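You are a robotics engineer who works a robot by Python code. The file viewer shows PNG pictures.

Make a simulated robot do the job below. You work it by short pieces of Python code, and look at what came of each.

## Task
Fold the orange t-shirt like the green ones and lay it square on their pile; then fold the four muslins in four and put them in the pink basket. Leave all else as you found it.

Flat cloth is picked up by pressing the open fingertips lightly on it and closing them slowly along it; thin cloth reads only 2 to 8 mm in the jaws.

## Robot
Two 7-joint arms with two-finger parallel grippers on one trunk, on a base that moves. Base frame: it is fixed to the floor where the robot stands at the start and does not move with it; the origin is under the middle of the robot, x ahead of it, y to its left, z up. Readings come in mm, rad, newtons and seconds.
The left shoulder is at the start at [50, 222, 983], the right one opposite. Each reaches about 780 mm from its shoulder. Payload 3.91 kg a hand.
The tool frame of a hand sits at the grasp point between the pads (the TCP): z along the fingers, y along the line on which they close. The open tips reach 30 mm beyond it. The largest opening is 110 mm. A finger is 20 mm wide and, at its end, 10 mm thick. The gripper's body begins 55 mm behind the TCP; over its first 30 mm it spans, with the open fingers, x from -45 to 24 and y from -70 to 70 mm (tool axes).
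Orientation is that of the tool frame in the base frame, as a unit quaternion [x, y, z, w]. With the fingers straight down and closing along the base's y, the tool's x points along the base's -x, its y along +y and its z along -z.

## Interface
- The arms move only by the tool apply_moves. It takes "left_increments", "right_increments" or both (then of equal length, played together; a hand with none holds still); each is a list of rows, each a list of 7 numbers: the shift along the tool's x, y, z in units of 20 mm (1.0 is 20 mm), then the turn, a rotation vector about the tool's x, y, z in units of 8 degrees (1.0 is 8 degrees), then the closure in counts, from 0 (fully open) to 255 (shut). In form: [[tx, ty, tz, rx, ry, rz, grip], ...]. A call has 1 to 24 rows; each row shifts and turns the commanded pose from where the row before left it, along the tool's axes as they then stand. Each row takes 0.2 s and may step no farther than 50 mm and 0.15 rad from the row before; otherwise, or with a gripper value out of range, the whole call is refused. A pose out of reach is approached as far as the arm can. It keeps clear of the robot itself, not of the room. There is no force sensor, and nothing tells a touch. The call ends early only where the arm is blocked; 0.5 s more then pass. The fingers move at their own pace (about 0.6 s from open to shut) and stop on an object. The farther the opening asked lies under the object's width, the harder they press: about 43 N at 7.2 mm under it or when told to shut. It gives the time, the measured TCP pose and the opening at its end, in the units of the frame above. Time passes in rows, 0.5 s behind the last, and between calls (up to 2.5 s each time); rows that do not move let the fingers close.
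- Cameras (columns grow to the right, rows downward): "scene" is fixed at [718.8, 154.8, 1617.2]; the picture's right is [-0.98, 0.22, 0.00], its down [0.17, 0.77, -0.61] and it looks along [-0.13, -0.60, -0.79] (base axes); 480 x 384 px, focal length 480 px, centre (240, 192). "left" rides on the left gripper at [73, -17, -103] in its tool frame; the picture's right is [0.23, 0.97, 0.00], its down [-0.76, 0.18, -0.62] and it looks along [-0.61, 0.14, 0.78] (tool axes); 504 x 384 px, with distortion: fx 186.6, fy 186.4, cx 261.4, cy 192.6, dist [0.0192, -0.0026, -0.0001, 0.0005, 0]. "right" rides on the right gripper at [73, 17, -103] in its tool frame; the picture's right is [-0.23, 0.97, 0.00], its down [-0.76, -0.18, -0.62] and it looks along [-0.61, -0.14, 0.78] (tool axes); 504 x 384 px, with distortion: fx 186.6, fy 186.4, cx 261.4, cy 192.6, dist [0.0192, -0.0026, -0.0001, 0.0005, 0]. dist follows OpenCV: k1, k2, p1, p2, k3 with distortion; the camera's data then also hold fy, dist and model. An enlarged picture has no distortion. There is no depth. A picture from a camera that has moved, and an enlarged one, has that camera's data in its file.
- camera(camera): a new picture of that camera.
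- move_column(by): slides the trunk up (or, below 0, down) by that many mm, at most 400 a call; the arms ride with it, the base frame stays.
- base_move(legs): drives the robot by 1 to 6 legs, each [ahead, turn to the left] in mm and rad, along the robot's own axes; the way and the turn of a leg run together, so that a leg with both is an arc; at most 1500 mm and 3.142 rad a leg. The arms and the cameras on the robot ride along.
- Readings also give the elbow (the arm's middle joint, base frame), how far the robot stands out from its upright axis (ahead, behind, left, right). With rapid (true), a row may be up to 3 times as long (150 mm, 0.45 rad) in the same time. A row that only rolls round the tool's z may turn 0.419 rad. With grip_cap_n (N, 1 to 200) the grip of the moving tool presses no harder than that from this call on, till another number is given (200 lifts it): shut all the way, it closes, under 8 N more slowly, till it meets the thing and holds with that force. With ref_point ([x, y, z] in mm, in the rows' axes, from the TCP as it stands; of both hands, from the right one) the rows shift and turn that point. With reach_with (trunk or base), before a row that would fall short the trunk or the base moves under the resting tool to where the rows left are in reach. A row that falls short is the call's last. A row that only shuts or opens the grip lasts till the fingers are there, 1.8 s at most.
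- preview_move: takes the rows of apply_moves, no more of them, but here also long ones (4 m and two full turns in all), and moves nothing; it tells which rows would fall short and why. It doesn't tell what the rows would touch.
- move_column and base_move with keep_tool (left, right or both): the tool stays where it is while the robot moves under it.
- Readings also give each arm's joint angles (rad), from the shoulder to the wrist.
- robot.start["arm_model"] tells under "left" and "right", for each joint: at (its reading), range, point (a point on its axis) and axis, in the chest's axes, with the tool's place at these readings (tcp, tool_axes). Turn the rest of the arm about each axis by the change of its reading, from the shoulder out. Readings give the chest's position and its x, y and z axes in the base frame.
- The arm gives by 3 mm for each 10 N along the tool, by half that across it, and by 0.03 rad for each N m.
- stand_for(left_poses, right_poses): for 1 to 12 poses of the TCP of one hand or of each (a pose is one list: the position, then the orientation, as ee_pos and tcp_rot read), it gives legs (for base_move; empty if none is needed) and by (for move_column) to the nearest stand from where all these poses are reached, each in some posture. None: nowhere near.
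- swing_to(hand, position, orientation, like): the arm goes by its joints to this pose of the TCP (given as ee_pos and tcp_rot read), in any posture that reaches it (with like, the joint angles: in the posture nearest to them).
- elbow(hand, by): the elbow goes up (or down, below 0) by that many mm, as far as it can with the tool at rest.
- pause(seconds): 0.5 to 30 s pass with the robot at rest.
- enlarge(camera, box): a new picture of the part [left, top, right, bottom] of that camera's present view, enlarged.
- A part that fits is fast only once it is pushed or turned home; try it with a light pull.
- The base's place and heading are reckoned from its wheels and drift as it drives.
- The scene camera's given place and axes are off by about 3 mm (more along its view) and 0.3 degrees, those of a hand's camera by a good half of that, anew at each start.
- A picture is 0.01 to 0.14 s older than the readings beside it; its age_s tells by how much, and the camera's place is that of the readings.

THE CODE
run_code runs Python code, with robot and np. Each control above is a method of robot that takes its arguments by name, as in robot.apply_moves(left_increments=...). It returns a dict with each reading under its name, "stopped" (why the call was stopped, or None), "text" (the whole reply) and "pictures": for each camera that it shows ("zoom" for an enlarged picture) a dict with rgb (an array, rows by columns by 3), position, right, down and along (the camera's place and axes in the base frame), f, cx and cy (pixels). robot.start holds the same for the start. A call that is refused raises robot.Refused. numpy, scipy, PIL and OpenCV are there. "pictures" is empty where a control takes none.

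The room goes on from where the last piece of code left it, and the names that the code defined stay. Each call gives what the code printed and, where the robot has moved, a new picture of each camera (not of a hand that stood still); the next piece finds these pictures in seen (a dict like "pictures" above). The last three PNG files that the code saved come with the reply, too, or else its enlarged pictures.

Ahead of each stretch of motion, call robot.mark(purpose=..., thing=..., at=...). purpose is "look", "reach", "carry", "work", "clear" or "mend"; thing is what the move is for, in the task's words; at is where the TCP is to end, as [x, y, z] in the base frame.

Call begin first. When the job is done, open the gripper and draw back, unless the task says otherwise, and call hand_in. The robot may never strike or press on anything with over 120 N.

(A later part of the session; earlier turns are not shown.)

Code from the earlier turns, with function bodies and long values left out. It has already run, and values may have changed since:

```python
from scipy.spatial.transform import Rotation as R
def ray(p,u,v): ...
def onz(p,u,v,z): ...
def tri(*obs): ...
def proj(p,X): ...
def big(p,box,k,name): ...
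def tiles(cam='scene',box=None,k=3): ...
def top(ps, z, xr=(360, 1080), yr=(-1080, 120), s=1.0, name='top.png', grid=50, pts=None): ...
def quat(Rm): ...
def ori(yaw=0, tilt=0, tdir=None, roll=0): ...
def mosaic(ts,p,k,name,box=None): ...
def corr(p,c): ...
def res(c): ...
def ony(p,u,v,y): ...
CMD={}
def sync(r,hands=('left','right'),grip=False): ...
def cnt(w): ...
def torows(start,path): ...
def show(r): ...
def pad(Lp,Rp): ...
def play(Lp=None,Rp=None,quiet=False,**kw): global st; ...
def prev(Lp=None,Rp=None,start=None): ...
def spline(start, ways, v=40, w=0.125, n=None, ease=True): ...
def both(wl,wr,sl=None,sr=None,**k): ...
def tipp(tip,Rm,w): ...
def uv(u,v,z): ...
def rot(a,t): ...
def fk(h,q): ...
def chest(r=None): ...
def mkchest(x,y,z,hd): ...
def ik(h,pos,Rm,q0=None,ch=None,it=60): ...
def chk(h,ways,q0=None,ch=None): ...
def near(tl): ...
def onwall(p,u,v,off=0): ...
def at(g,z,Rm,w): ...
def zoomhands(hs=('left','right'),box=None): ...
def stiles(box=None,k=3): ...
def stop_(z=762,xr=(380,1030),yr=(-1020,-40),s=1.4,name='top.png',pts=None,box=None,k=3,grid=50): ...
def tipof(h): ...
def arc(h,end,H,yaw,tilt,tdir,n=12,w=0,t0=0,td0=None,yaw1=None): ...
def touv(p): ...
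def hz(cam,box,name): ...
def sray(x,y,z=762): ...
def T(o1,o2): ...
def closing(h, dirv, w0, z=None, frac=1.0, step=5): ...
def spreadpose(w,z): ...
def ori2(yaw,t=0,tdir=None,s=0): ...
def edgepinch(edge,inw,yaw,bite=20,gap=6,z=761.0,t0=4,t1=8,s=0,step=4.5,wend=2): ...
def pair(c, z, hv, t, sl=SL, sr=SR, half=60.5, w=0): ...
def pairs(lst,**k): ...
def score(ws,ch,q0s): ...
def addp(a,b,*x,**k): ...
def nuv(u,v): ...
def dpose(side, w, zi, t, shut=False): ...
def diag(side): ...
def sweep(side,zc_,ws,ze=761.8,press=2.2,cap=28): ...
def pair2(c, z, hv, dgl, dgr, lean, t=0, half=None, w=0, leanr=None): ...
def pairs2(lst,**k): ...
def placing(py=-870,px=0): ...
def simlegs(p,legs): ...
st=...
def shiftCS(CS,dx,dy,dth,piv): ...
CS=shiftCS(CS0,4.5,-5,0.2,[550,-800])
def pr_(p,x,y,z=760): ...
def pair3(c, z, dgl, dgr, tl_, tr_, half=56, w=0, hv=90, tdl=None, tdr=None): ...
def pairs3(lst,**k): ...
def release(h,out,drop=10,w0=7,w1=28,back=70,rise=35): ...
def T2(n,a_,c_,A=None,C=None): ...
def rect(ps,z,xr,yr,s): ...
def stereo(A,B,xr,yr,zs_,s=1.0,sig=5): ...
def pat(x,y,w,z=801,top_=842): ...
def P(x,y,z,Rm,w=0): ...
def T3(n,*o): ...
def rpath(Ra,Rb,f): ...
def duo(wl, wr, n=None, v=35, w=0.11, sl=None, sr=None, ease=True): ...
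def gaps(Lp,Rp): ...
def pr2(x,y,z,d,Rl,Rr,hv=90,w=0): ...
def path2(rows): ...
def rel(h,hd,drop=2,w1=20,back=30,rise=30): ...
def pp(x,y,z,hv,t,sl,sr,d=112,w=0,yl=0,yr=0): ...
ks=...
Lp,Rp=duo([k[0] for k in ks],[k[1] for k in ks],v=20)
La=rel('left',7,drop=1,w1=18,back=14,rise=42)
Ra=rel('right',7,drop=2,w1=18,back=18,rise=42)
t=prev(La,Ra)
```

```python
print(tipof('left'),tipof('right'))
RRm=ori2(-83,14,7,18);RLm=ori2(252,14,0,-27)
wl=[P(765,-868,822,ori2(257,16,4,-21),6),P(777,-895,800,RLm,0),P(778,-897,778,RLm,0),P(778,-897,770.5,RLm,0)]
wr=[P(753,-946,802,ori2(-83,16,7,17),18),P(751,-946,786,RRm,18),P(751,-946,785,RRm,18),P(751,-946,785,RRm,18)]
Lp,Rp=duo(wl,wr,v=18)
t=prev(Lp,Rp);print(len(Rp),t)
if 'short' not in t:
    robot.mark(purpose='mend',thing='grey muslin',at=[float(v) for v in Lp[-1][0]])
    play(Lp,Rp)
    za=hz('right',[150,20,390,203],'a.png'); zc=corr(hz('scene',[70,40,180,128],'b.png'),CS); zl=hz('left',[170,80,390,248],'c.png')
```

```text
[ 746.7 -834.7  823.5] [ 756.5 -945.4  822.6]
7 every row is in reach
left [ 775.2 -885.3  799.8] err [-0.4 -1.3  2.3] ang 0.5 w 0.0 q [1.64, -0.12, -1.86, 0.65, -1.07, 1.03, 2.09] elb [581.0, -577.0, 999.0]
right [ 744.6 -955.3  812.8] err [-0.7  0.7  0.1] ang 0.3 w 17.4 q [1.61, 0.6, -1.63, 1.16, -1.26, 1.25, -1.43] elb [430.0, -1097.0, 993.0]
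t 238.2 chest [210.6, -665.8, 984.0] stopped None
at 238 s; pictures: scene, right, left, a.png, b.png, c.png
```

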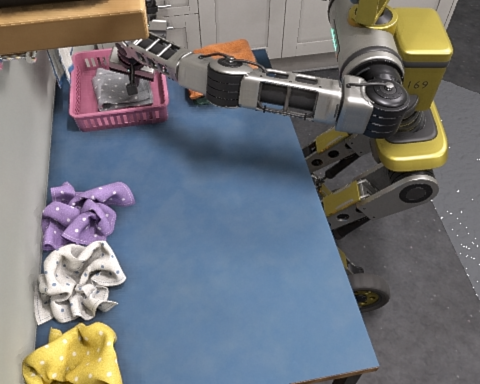

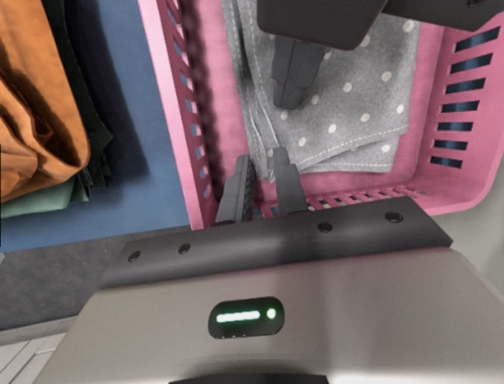

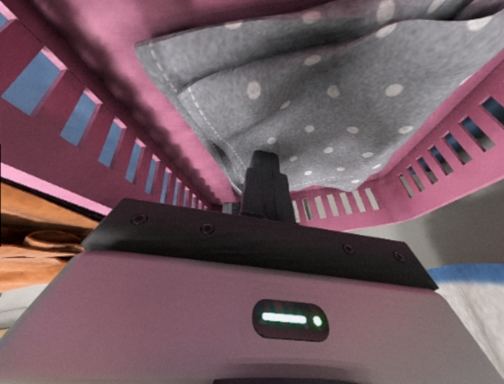

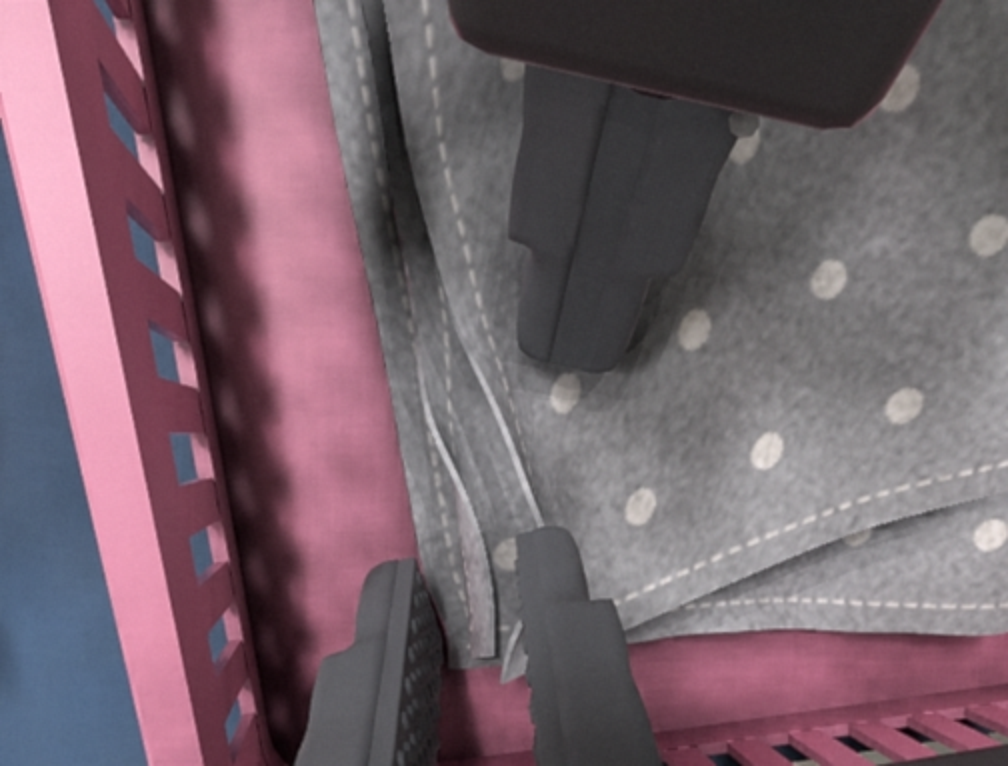

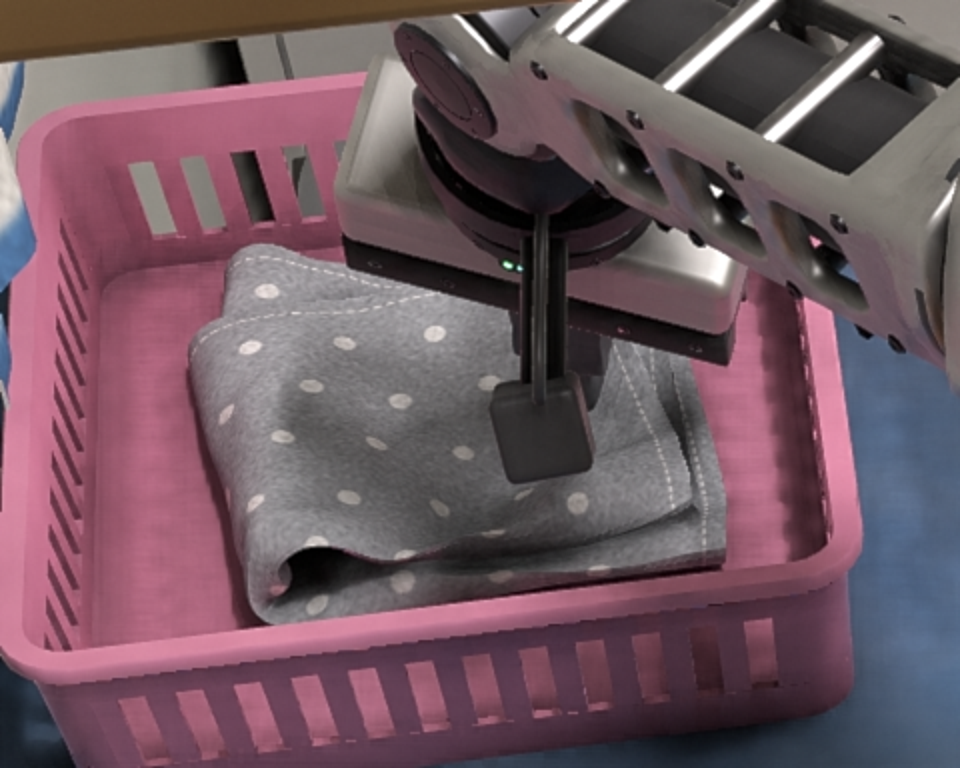

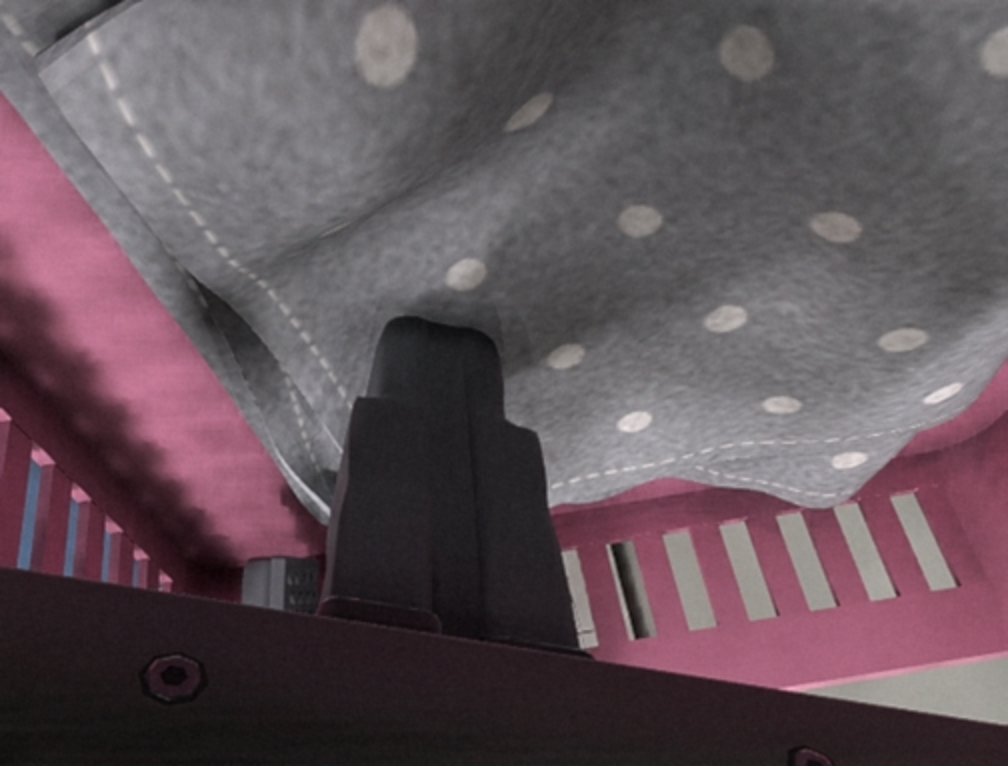

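```python
t0=tipof('right')
Rp=[tipp(t0+np.array(d),RRm,18) for d in ([-1,-2,6],[-3,-5,15],[-5,-8,25],[-7,-11,35],[-8,-13,42])]
robot.mark(purpose='mend',thing='grey muslin',at=[float(v) for v in Rp[-1][0]])
play(None,Rp)
za=hz('right',[150,20,390,203],'a.png'); zc=corr(hz('scene',[70,40,180,128],'b.png'),CS)
```

```text
left [ 775.1 -886.3  800. ] err [-0.5 -2.3  2.5] ang 0.7 w 0.0 q [1.64, -0.12, -1.86, 0.65, -1.07, 1.03, 2.09] elb [581.0, -578.0, 999.0]
right [ 737.  -967.3  853.5] err [-0.3  1.7 -1.2] ang 0.1 w 17.4 q [1.68, 0.63, -1.6, 1.17, -1.24, 1.34, -1.43] elb [422.0, -1104.0, 1010.0]
t 239.6 chest [210.8, -665.8, 983.9] stopped None
at 240 s; pictures: scene, right, a.png, b.png
```

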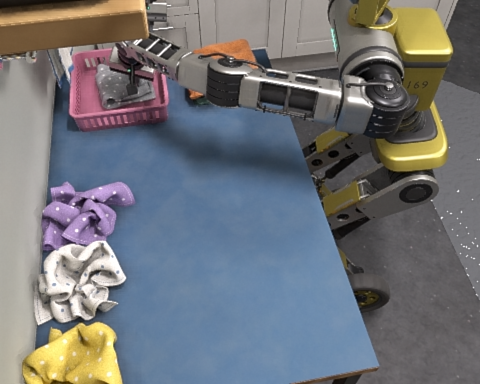

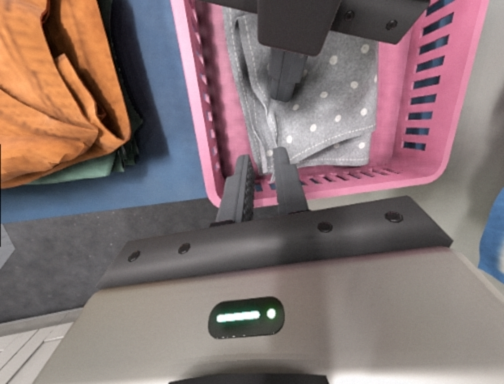

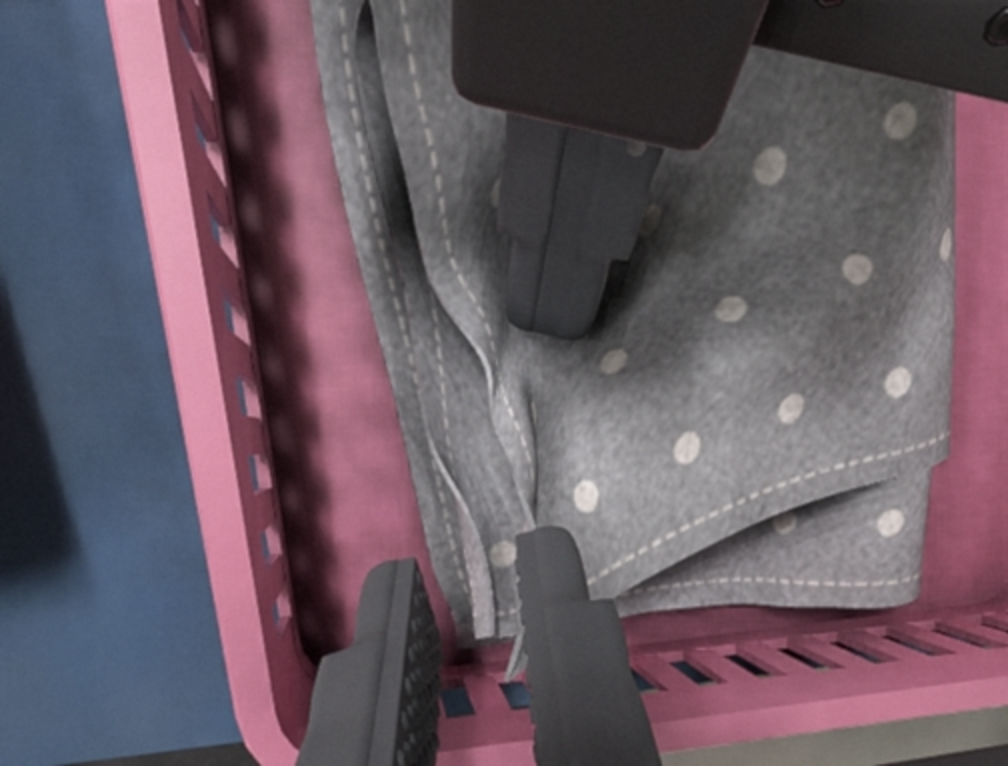

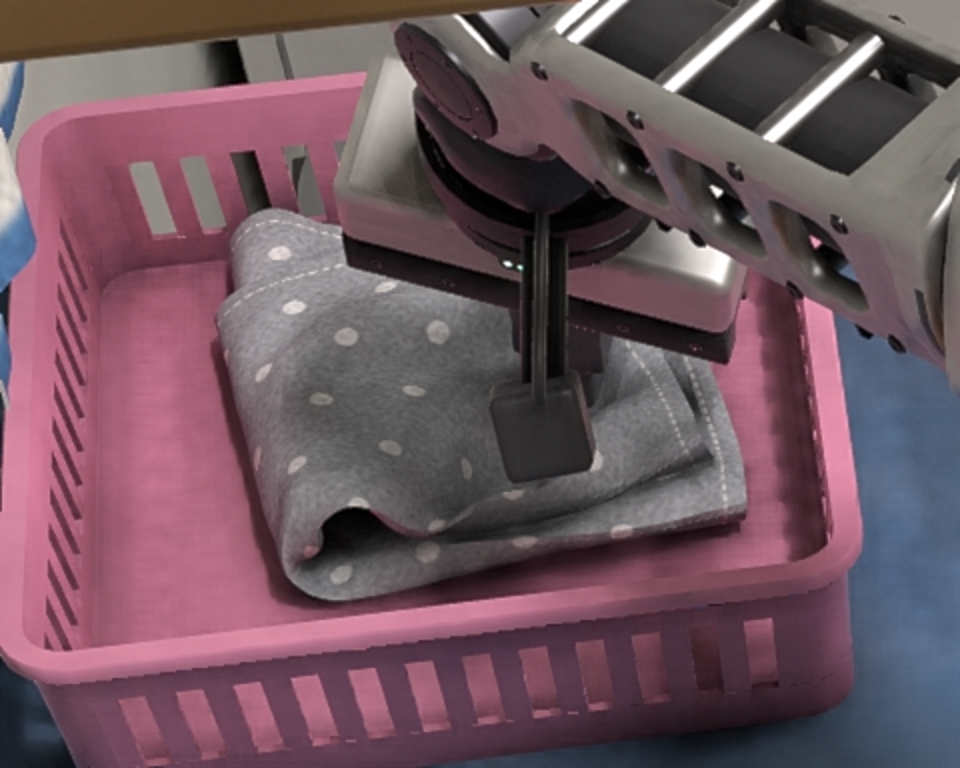

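```python
Rm=CMD['right'][1];sg=np.sign(Rm[0,1]);ft=tipof('right')+Rm[:,1]*sg*9;print(ft,sg)
def aboutfar(ft,Rm,w): return tipp(ft-Rm[:,1]*sg*w/2,Rm,w)
ways=[aboutfar(ft+[0,0,1],ori2(-105,4,-15,18),40),aboutfar(ft+[0,0,2],ori2(-140,-6,-50,16),56)]
Rp=spline(CMD['right'],ways,v=20,w=0.13)
for p_ in Rp: print(np.round(p_[0]+30*p_[1][:,2]-p_[1][:,1]*sg*(p_[2]/2+5)),end=' ')
t=prev(None,Rp);print(len(Rp),t)
if 'short' not in t:
    robot.mark(purpose='mend',thing='grey muslin',at=[float(v) for v in Rp[-1][0]])
    play(None,Rp)
    za=hz('right',[170,40,390,208],'a.png'); zc=corr(hz('scene',[70,40,180,128],'b.png'),CS)
```

```text
[ 751.7 -957.9  829.2] 1.0
[ 726. -959.  824.] [ 719. -956.  824.] [ 713. -952.  825.] [ 709. -947.  827.] [ 708. -941.  828.] [ 708. -935.  830.] [ 708. -929.  832.] [ 710. -922.  834.] [ 711. -915.  836.] [ 713. -911.  838.] 10 every row is in reach
left [ 775.1 -886.4  800. ] err [-0.5 -2.4  2.5] ang 0.7 w 0.0 q [1.64, -0.12, -1.86, 0.65, -1.07, 1.03, 2.09] elb [581.0, -578.0, 999.0]
right [ 729.4 -942.8  862.2] err [ 0.   1.4 -0.6] ang 0.4 w 55.8 q [1.78, 0.57, -1.73, 1.22, -1.21, 1.35, -0.28] elb [430.0, -1090.0, 1035.0]
t 242.3 chest [210.8, -665.9, 984.5] stopped None
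at 242 s; pictures: scene, right, a.png, b.png
```

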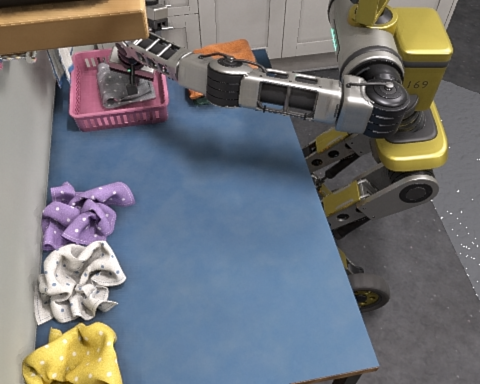

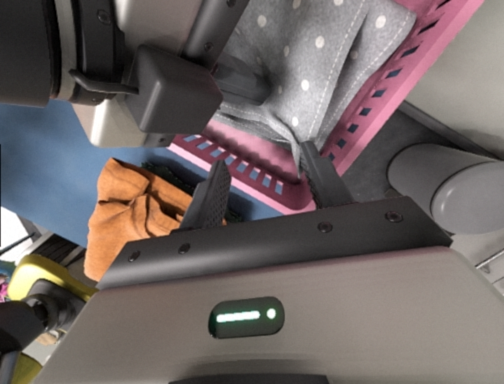

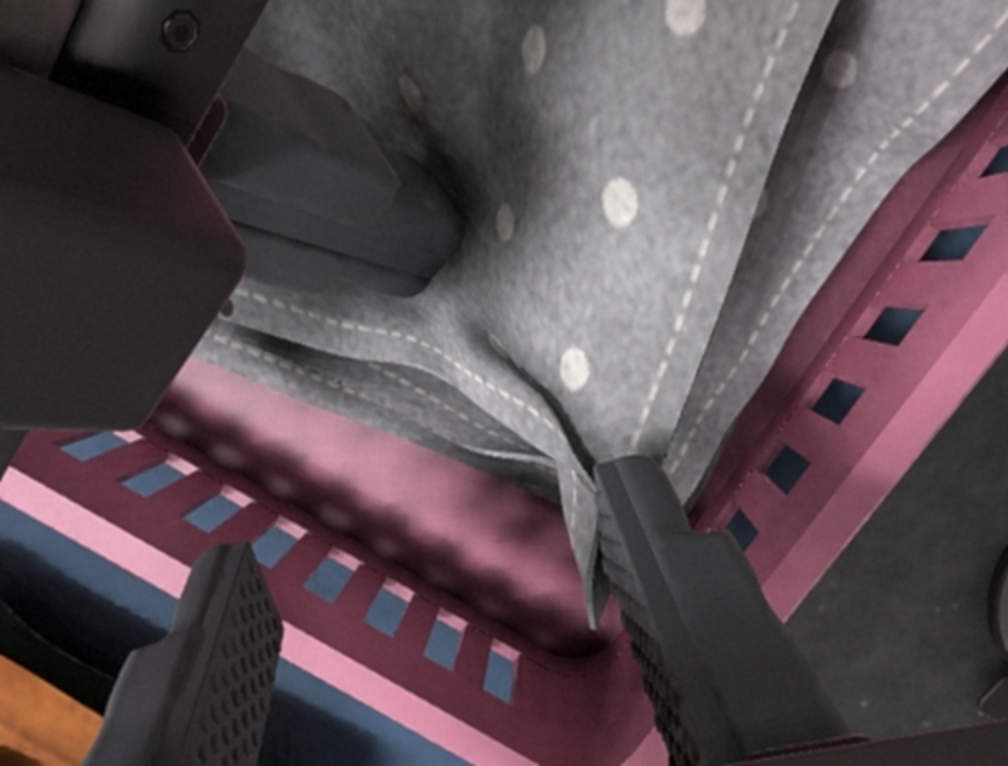

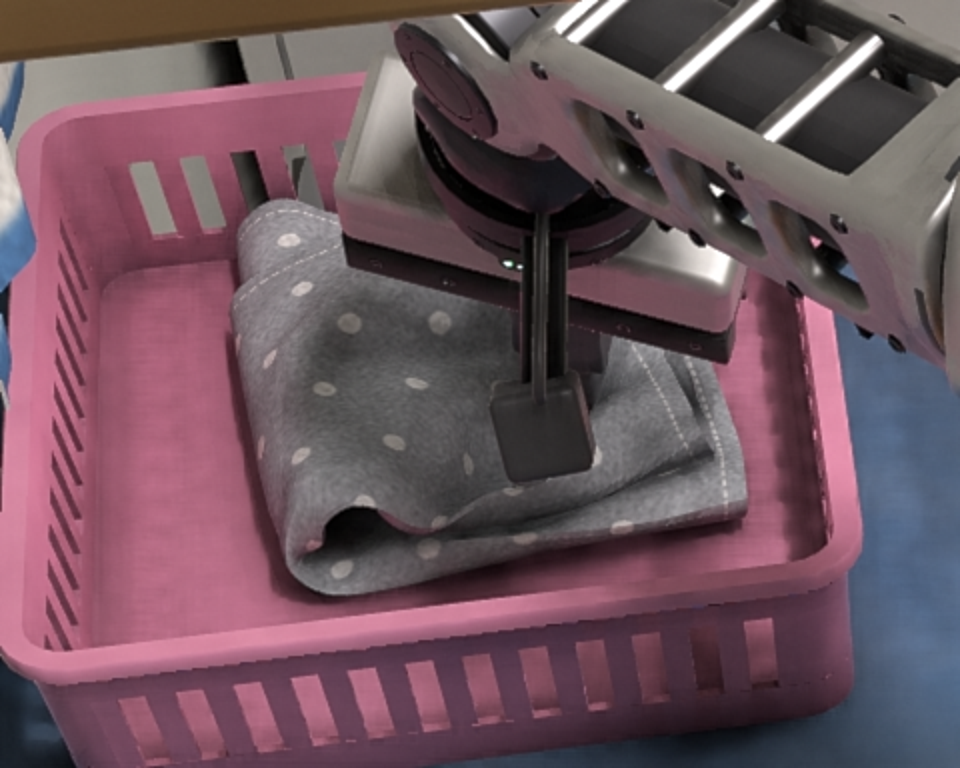

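```python
def boxpts(pose,xr,yr,zr,n=15):
    g=np.stack(np.meshgrid(np.linspace(*xr,n),np.linspace(*yr,3*n),np.linspace(*zr,4)),-1).reshape(-1,3)
    return pose[0]+g@pose[1].T
def rimclear(pose):
    Pq=boxpts(pose,(-45,24),(-70,70),(-85,-55))
    out=(Pq[:,0]>695)&(Pq[:,0]<942)&(Pq[:,1]<-746)&(Pq[:,1]>-1002);inn=(Pq[:,0]>711)&(Pq[:,0]<926)&(Pq[:,1]<-762)&(Pq[:,1]>-986)
    m=out&~inn;pile=(Pq[:,0]<650)&(Pq[:,1]<-775)
    return (round(Pq[m,2].min()-819,1) if m.any() else None, round(Pq[pile,2].min()-822,1) if pile.any() else None)
act=(np.array(st['left_ee_pos']),R.from_quat(st['left_tcp_rot']).as_matrix())
print(rimclear(act));Pq=boxpts(act,(-10,10),(-10,10),(29,30));print(Pq[Pq[:,2].argmin()])
zs=corr(hz('scene',[55,30,185,134],'b.png'),CS); zl=hz('left',[0,100,300,329],'c.png')
```

```text
(np.float64(10.1), None)
[ 772.  -888.2  767. ]
at 242 s; pictures: b.png, c.png
```

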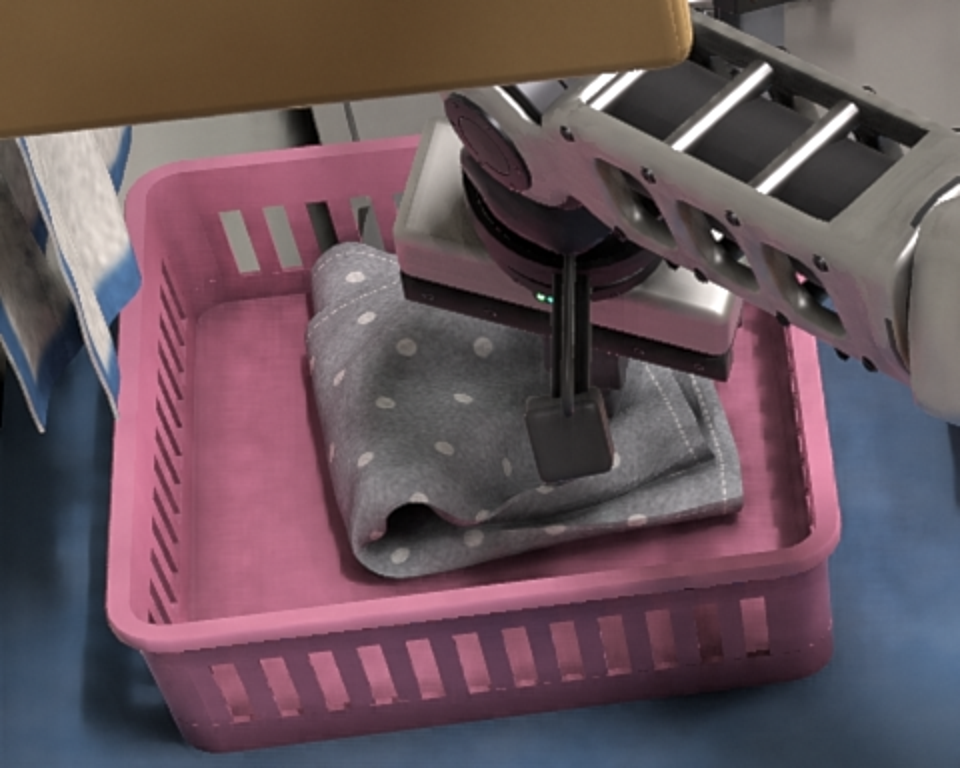

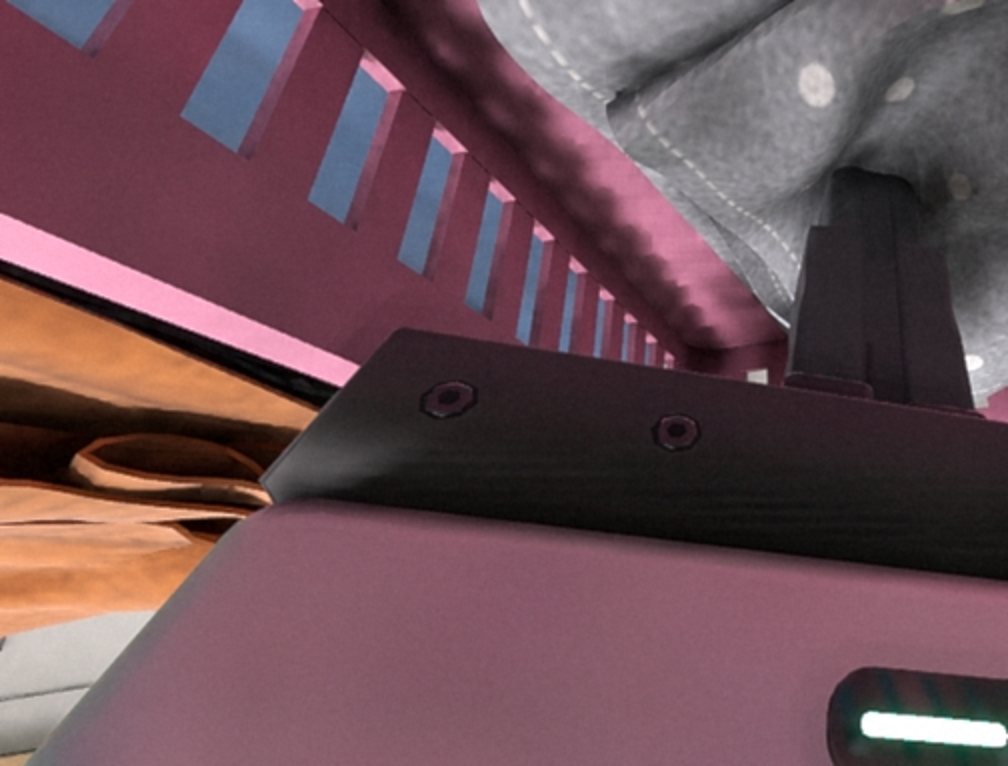

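```python
RLp=ori2(255,8,0,-38)
f1=np.array([766,-943,850.])
wl=[P(777,-892,792,ori2(252,13,0,-28),6),P(768,-878,825,ori2(254,10,0,-34),36),P(764,-882,852,RLp,48)]
wr=[aboutfar(ft+[2,3,4],ori2(-132,-3,-42,16),42),aboutfar(ft+[8,9,13],ori2(-120,0,-30,16),24),aboutfar(f1,ori2(-108,4,-18,16),14)]
Lp,Rp=duo(wl,wr,v=22,w=0.13)
print([rimclear(p_) for p_ in Lp])
t=prev(Lp,Rp);print(len(Rp),t)
if 'short' not in t:
    robot.mark(purpose='mend',thing='grey muslin',at=[float(v) for v in Lp[-1][0]])
    play(Lp,Rp)
    za=hz('right',[150,40,390,223],'a.png'); zc=corr(hz('scene',[70,30,180,118],'b.png'),CS); zl=hz('left',[170,60,390,228],'c.png')
```

```text
[(np.float64(16.9), None), (np.float64(34.2), None), (np.float64(46.7), None), (np.float64(59.1), None), (np.float64(72.1), None), (np.float64(77.9), None)]
6 every row is in reach
left [ 764.9 -864.7  876.2] err [-0.5 -0.5  0.1] ang 0.3 w 48.0 q [1.72, 0.07, -1.71, 0.84, -0.94, 1.08, 2.13] elb [596.0, -523.0, 1025.0]
right [ 754.5 -946.8  878.1] err [-0.4  1.3 -0.2] ang 0.2 w 13.8 q [1.78, 0.47, -1.7, 1.03, -1.21, 1.42, -0.94] elb [448.0, -1067.0, 1038.0]
t 243.9 chest [210.9, -665.9, 984.0] stopped None
at 244 s; pictures: scene, right, left, a.png, b.png, c.png
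```

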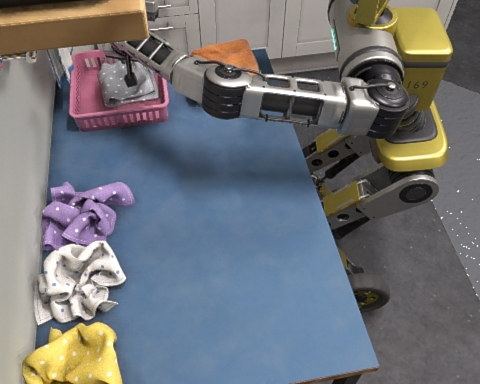

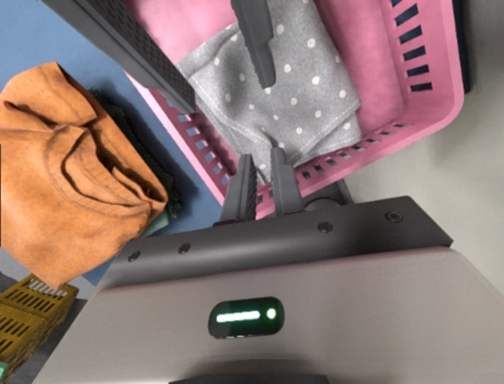

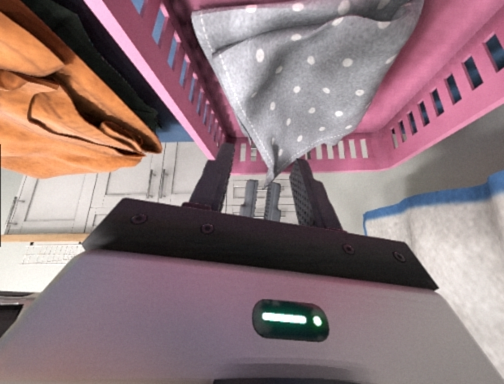

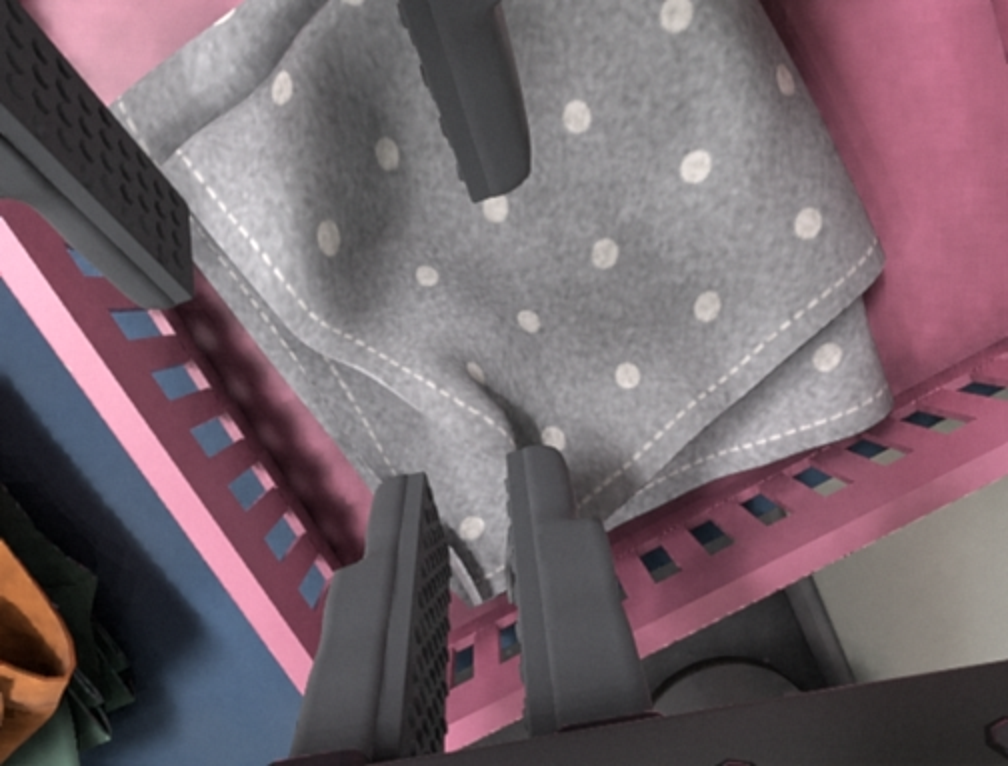

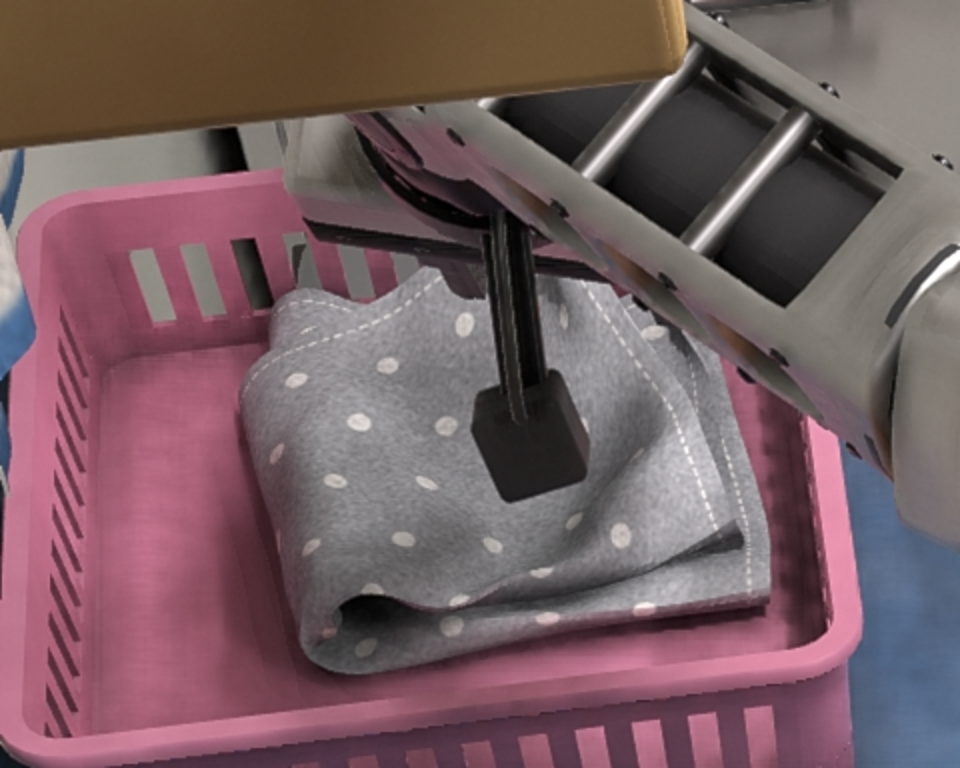

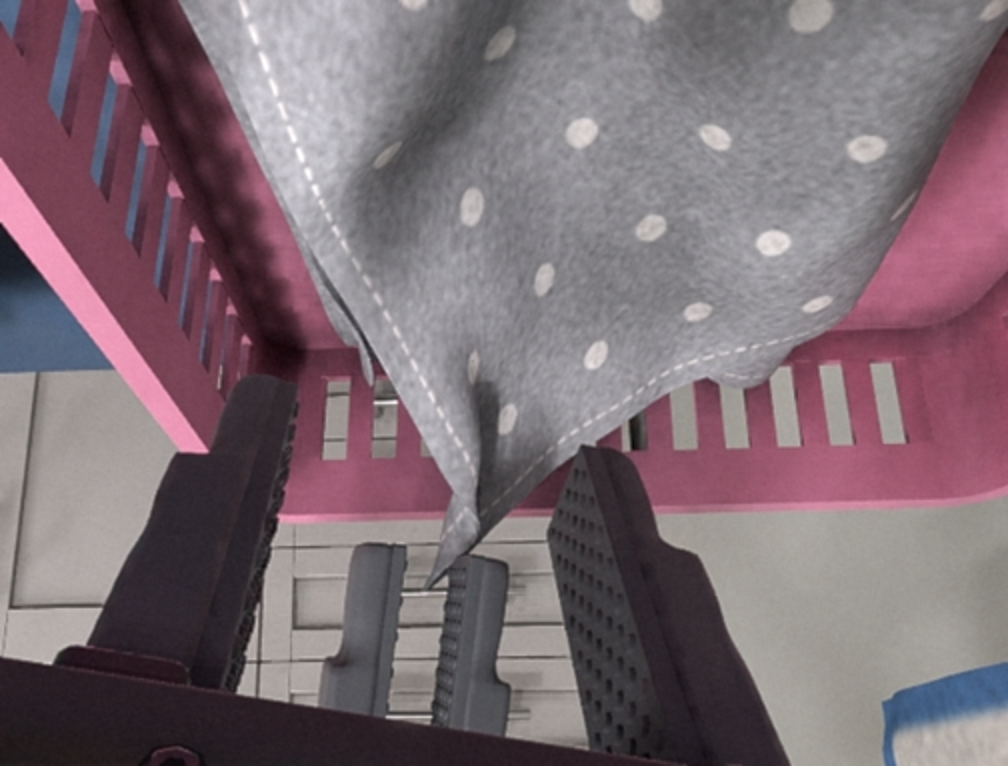

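```python
T3('dotA',(zl,(508,420)),(za,(553,440)));T3('dotB',(zl,(474,367)),(za,(476,372)));T3('dotC',(zl,(544,279)),(za,(528,321)));T3('dotD',(zl,(596,354)),(za,(627,375)));T3('dotE',(zl,(471,206)),(za,(427,275)))
Rm=CMD['right'][1]
for xx in (-10,0,10):
    q=np.array(st['right_ee_pos'])+Rm@np.array([xx,7,30.]);print(xx,q,proj(zl,q)*2)
def onplane(p,u,v,p0,n):
    o,d=ray(p,u/2,v/2);return o+d*((np.array(p0)-o)@n)/(d@n)
```

```text
dotA [ 780.2 -943.1  814.2] [0.5, 0.5]
dotB [ 772.2 -921.5  811.3] [0.3, 0.3]
dotC [ 788.8 -918.9  790.8] [0.3, 0.3]
dotD [ 803.2 -941.6  797.5] [0.2, 0.2]
dotE [ 772.6 -897.4  787.4] [0.1, 0.1]
-10 [ 762.8 -950.9  847.1] [[440.3 555.1]]
0 [ 765.6 -941.7  849.8] [[449.7 554.1]]
10 [ 768.4 -932.5  852.6] [[460.  552.9]]
at 244 s; pictures: none, as the robot has not moved
```

```python
tg=np.array([771,-939,815.])
Lp=spline(CMD['left'],[tipp(tg-22*RLp[:,2],RLp,48),tipp(tg,RLp,46)],v=20)+[tipp(tg,RLp,28),tipp(tg,RLp,12),tipp(tg,RLp,0),tipp(tg,RLp,0)]
print([rimclear(p_) for p_ in Lp][-1])
t=prev(Lp);print(len(Lp),t)
if 'short' not in t:
    robot.mark(purpose='mend',thing='grey muslin',at=[float(v) for v in Lp[-1][0]])
    play(Lp)
    za=hz('right',[150,40,390,223],'a.png'); zl=hz('left',[170,60,390,228],'c.png')
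```

```text
(np.float64(49.4), None)
9 every row is in reach
left [ 771.8 -920.8  839.3] err [-0.6  0.4  0.2] ang 0.5 w 2.8 q [1.59, -0.38, -1.67, 0.08, -0.9, 1.23, 1.84] elb [543.0, -643.0, 986.0]
right [ 753.7 -946.2  878. ] err [-1.2  1.9 -0.3] ang 0.4 w 13.5 q [1.78, 0.47, -1.7, 1.03, -1.21, 1.42, -0.94] elb [449.0, -1067.0, 1038.0]
t 251.6 chest [210.9, -665.9, 983.9] stopped None
at 252 s; pictures: scene, left, a.png, c.png
```

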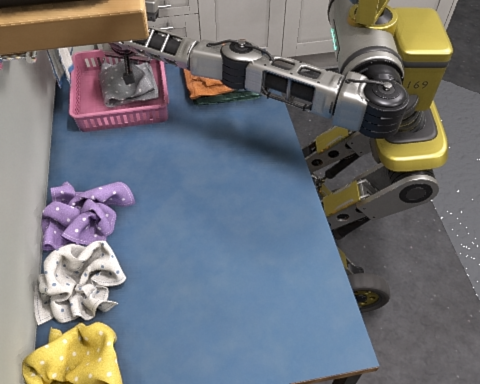

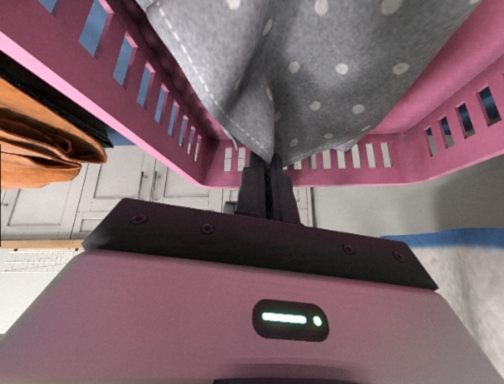

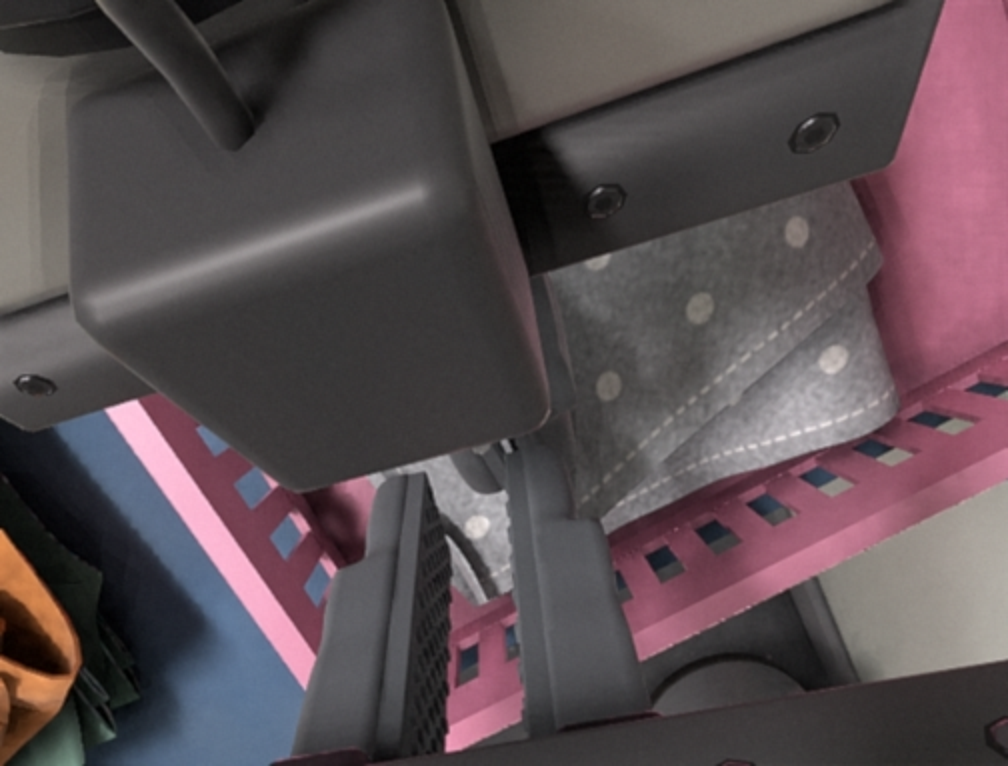

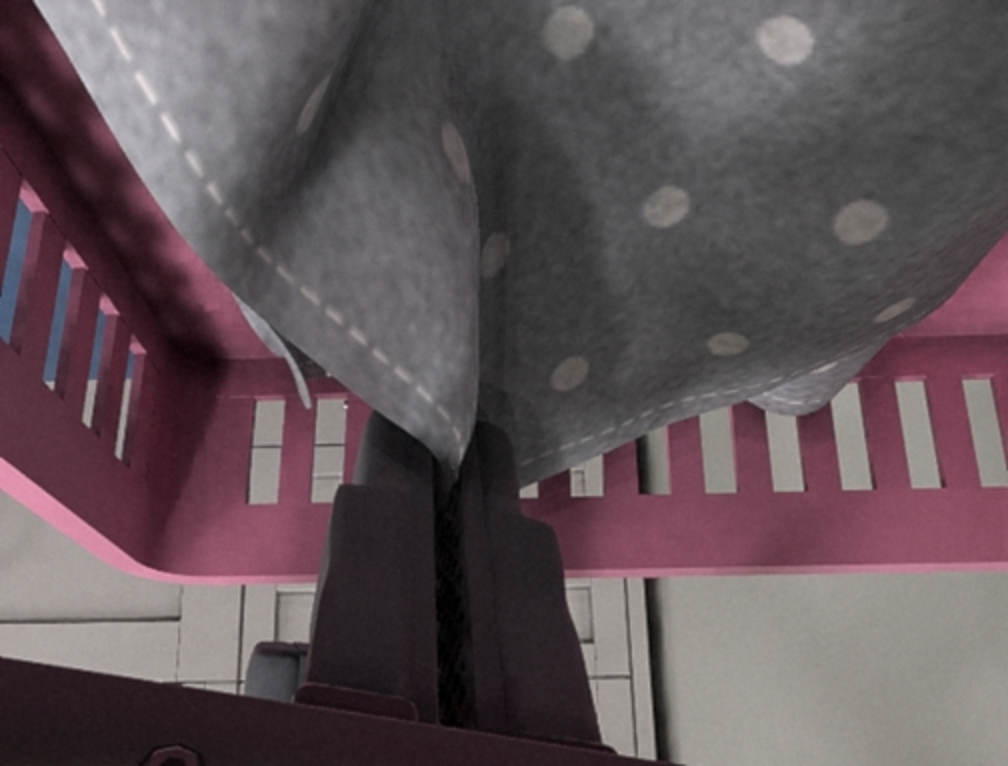

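```python
t0=tipof('right');Rm=CMD['right'][1]
Rp=[tipp(t0+np.array([-0.2,-0.45,0.87])*d,Rm,14) for d in (4,9,14,20,26)]
robot.mark(purpose='mend',thing='grey muslin',at=[float(v) for v in Rp[-1][0]])
play(None,Rp)
za=hz('right',[190,70,350,192],'a.png'); zl=hz('left',[170,60,390,228],'c.png')
```

```text
left [ 769.2 -924.8  844.4] err [-3.2 -3.6  5.3] ang 1.3 w 2.4 q [1.6, -0.38, -1.67, 0.08, -0.89, 1.23, 1.84] elb [543.0, -644.0, 988.0]
right [ 749.5 -955.3  894.4] err [-0.2  4.5 -6.5] ang 0.7 w 13.6 q [1.8, 0.49, -1.69, 1.02, -1.2, 1.46, -0.96] elb [445.0, -1070.0, 1044.0]
t 253.1 chest [210.9, -665.9, 983.9] stopped None
at 253 s; pictures: scene, right, left, a.png, c.png
```

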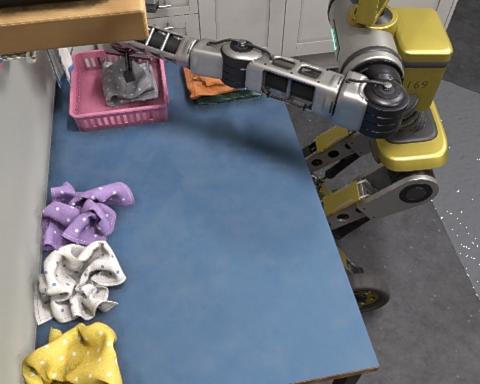

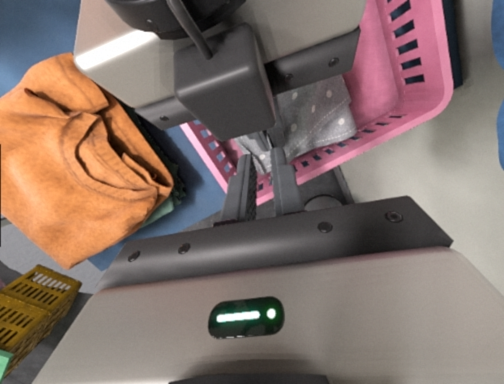

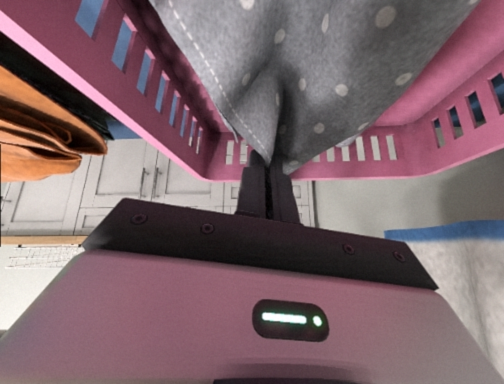

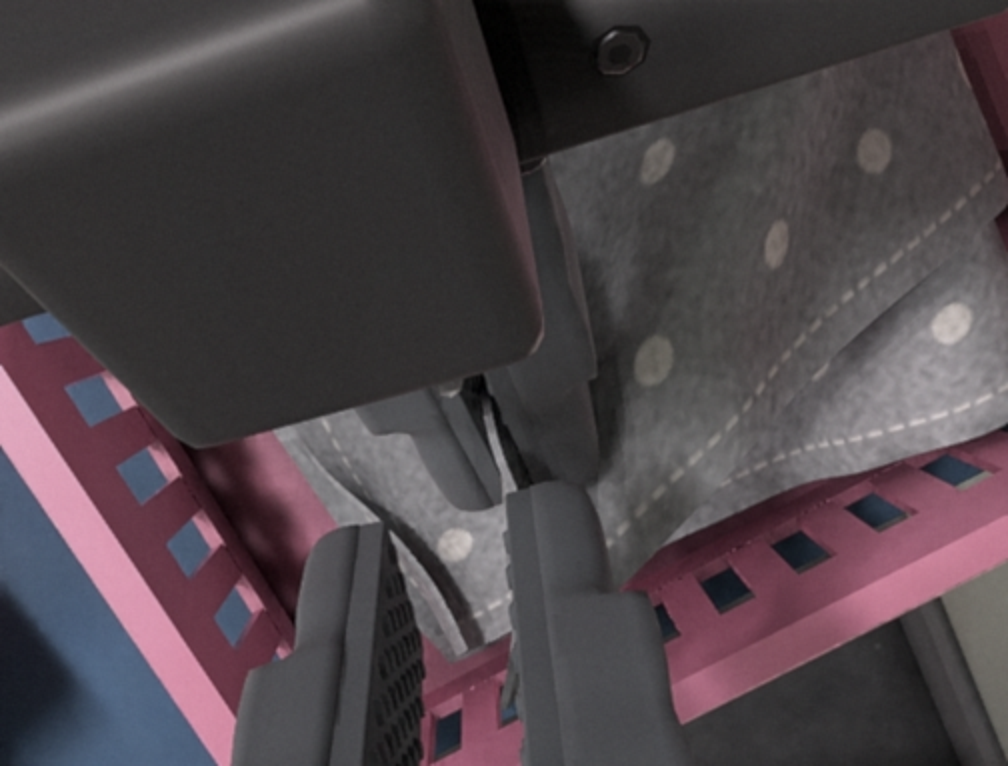

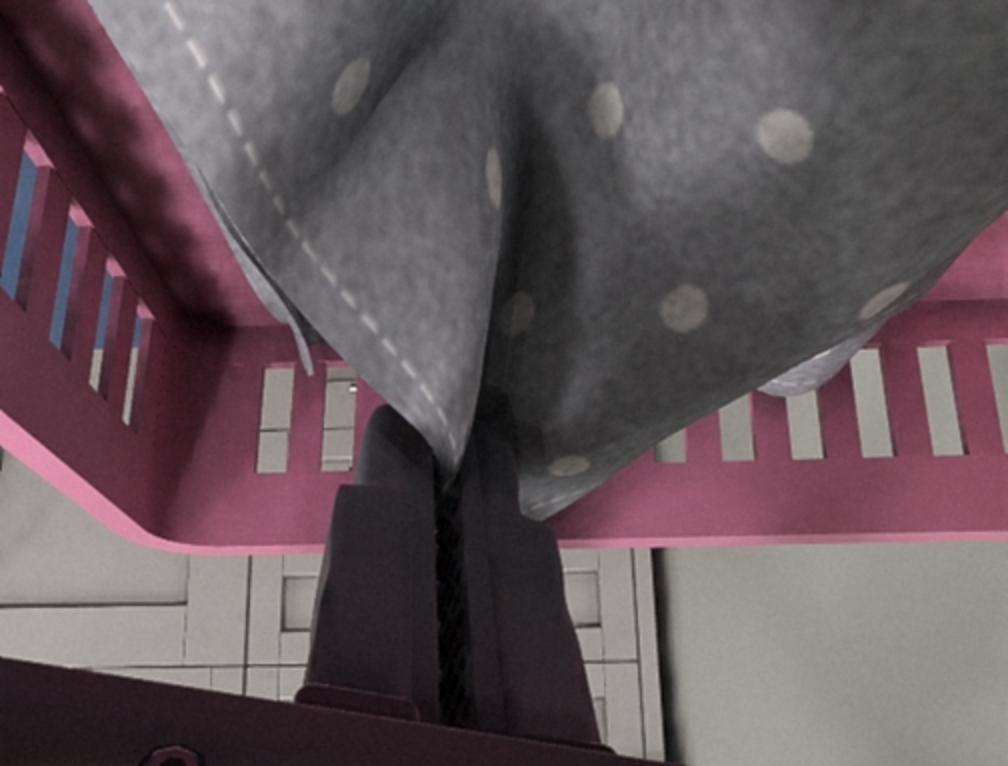

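```python
Rm=CMD['right'][1];f2=tipof('right')+Rm[:,1]*sg*7-np.array([-0.2,-0.45,0.87])*5
Rp=[aboutfar(f2,Rm,w) for w in (7,0,0)]
play(None,Rp)
Rp=[aboutfar(f2,Rm,w) for w in (10,22,34)]
play(None,Rp)
za=hz('right',[190,70,350,192],'a.png')
```

```text
left [ 770.1 -923.6  842.7] err [-2.3 -2.4  3.6] ang 1.0 w 2.5 q [1.59, -0.38, -1.67, 0.08, -0.9, 1.23, 1.84] elb [543.0, -643.0, 988.0]
right [ 756.8 -955.9  892.8] err [-0.5  3.8 -4.2] ang 0.6 w 1.3 q [1.79, 0.46, -1.69, 0.96, -1.2, 1.46, -0.99] elb [450.0, -1064.0, 1043.0]
t 254.2 chest [210.9, -665.9, 983.9] stopped None
left [ 771.  -921.1  839. ] err [-1.4  0.1 -0.1] ang 0.5 w 2.3 q [1.59, -0.38, -1.67, 0.08, -0.9, 1.24, 1.84] elb [543.0, -643.0, 986.0]
right [ 740.7 -954.   895.8] err [-0.5  0.5 -0.1] ang 0.2 w 34.3 q [1.81, 0.53, -1.69, 1.1, -1.21, 1.44, -0.92] elb [437.0, -1079.0, 1046.0]
t 255.1 chest [210.9, -666.0, 983.9] stopped None
at 255 s; pictures: scene, right, left, a.png
```

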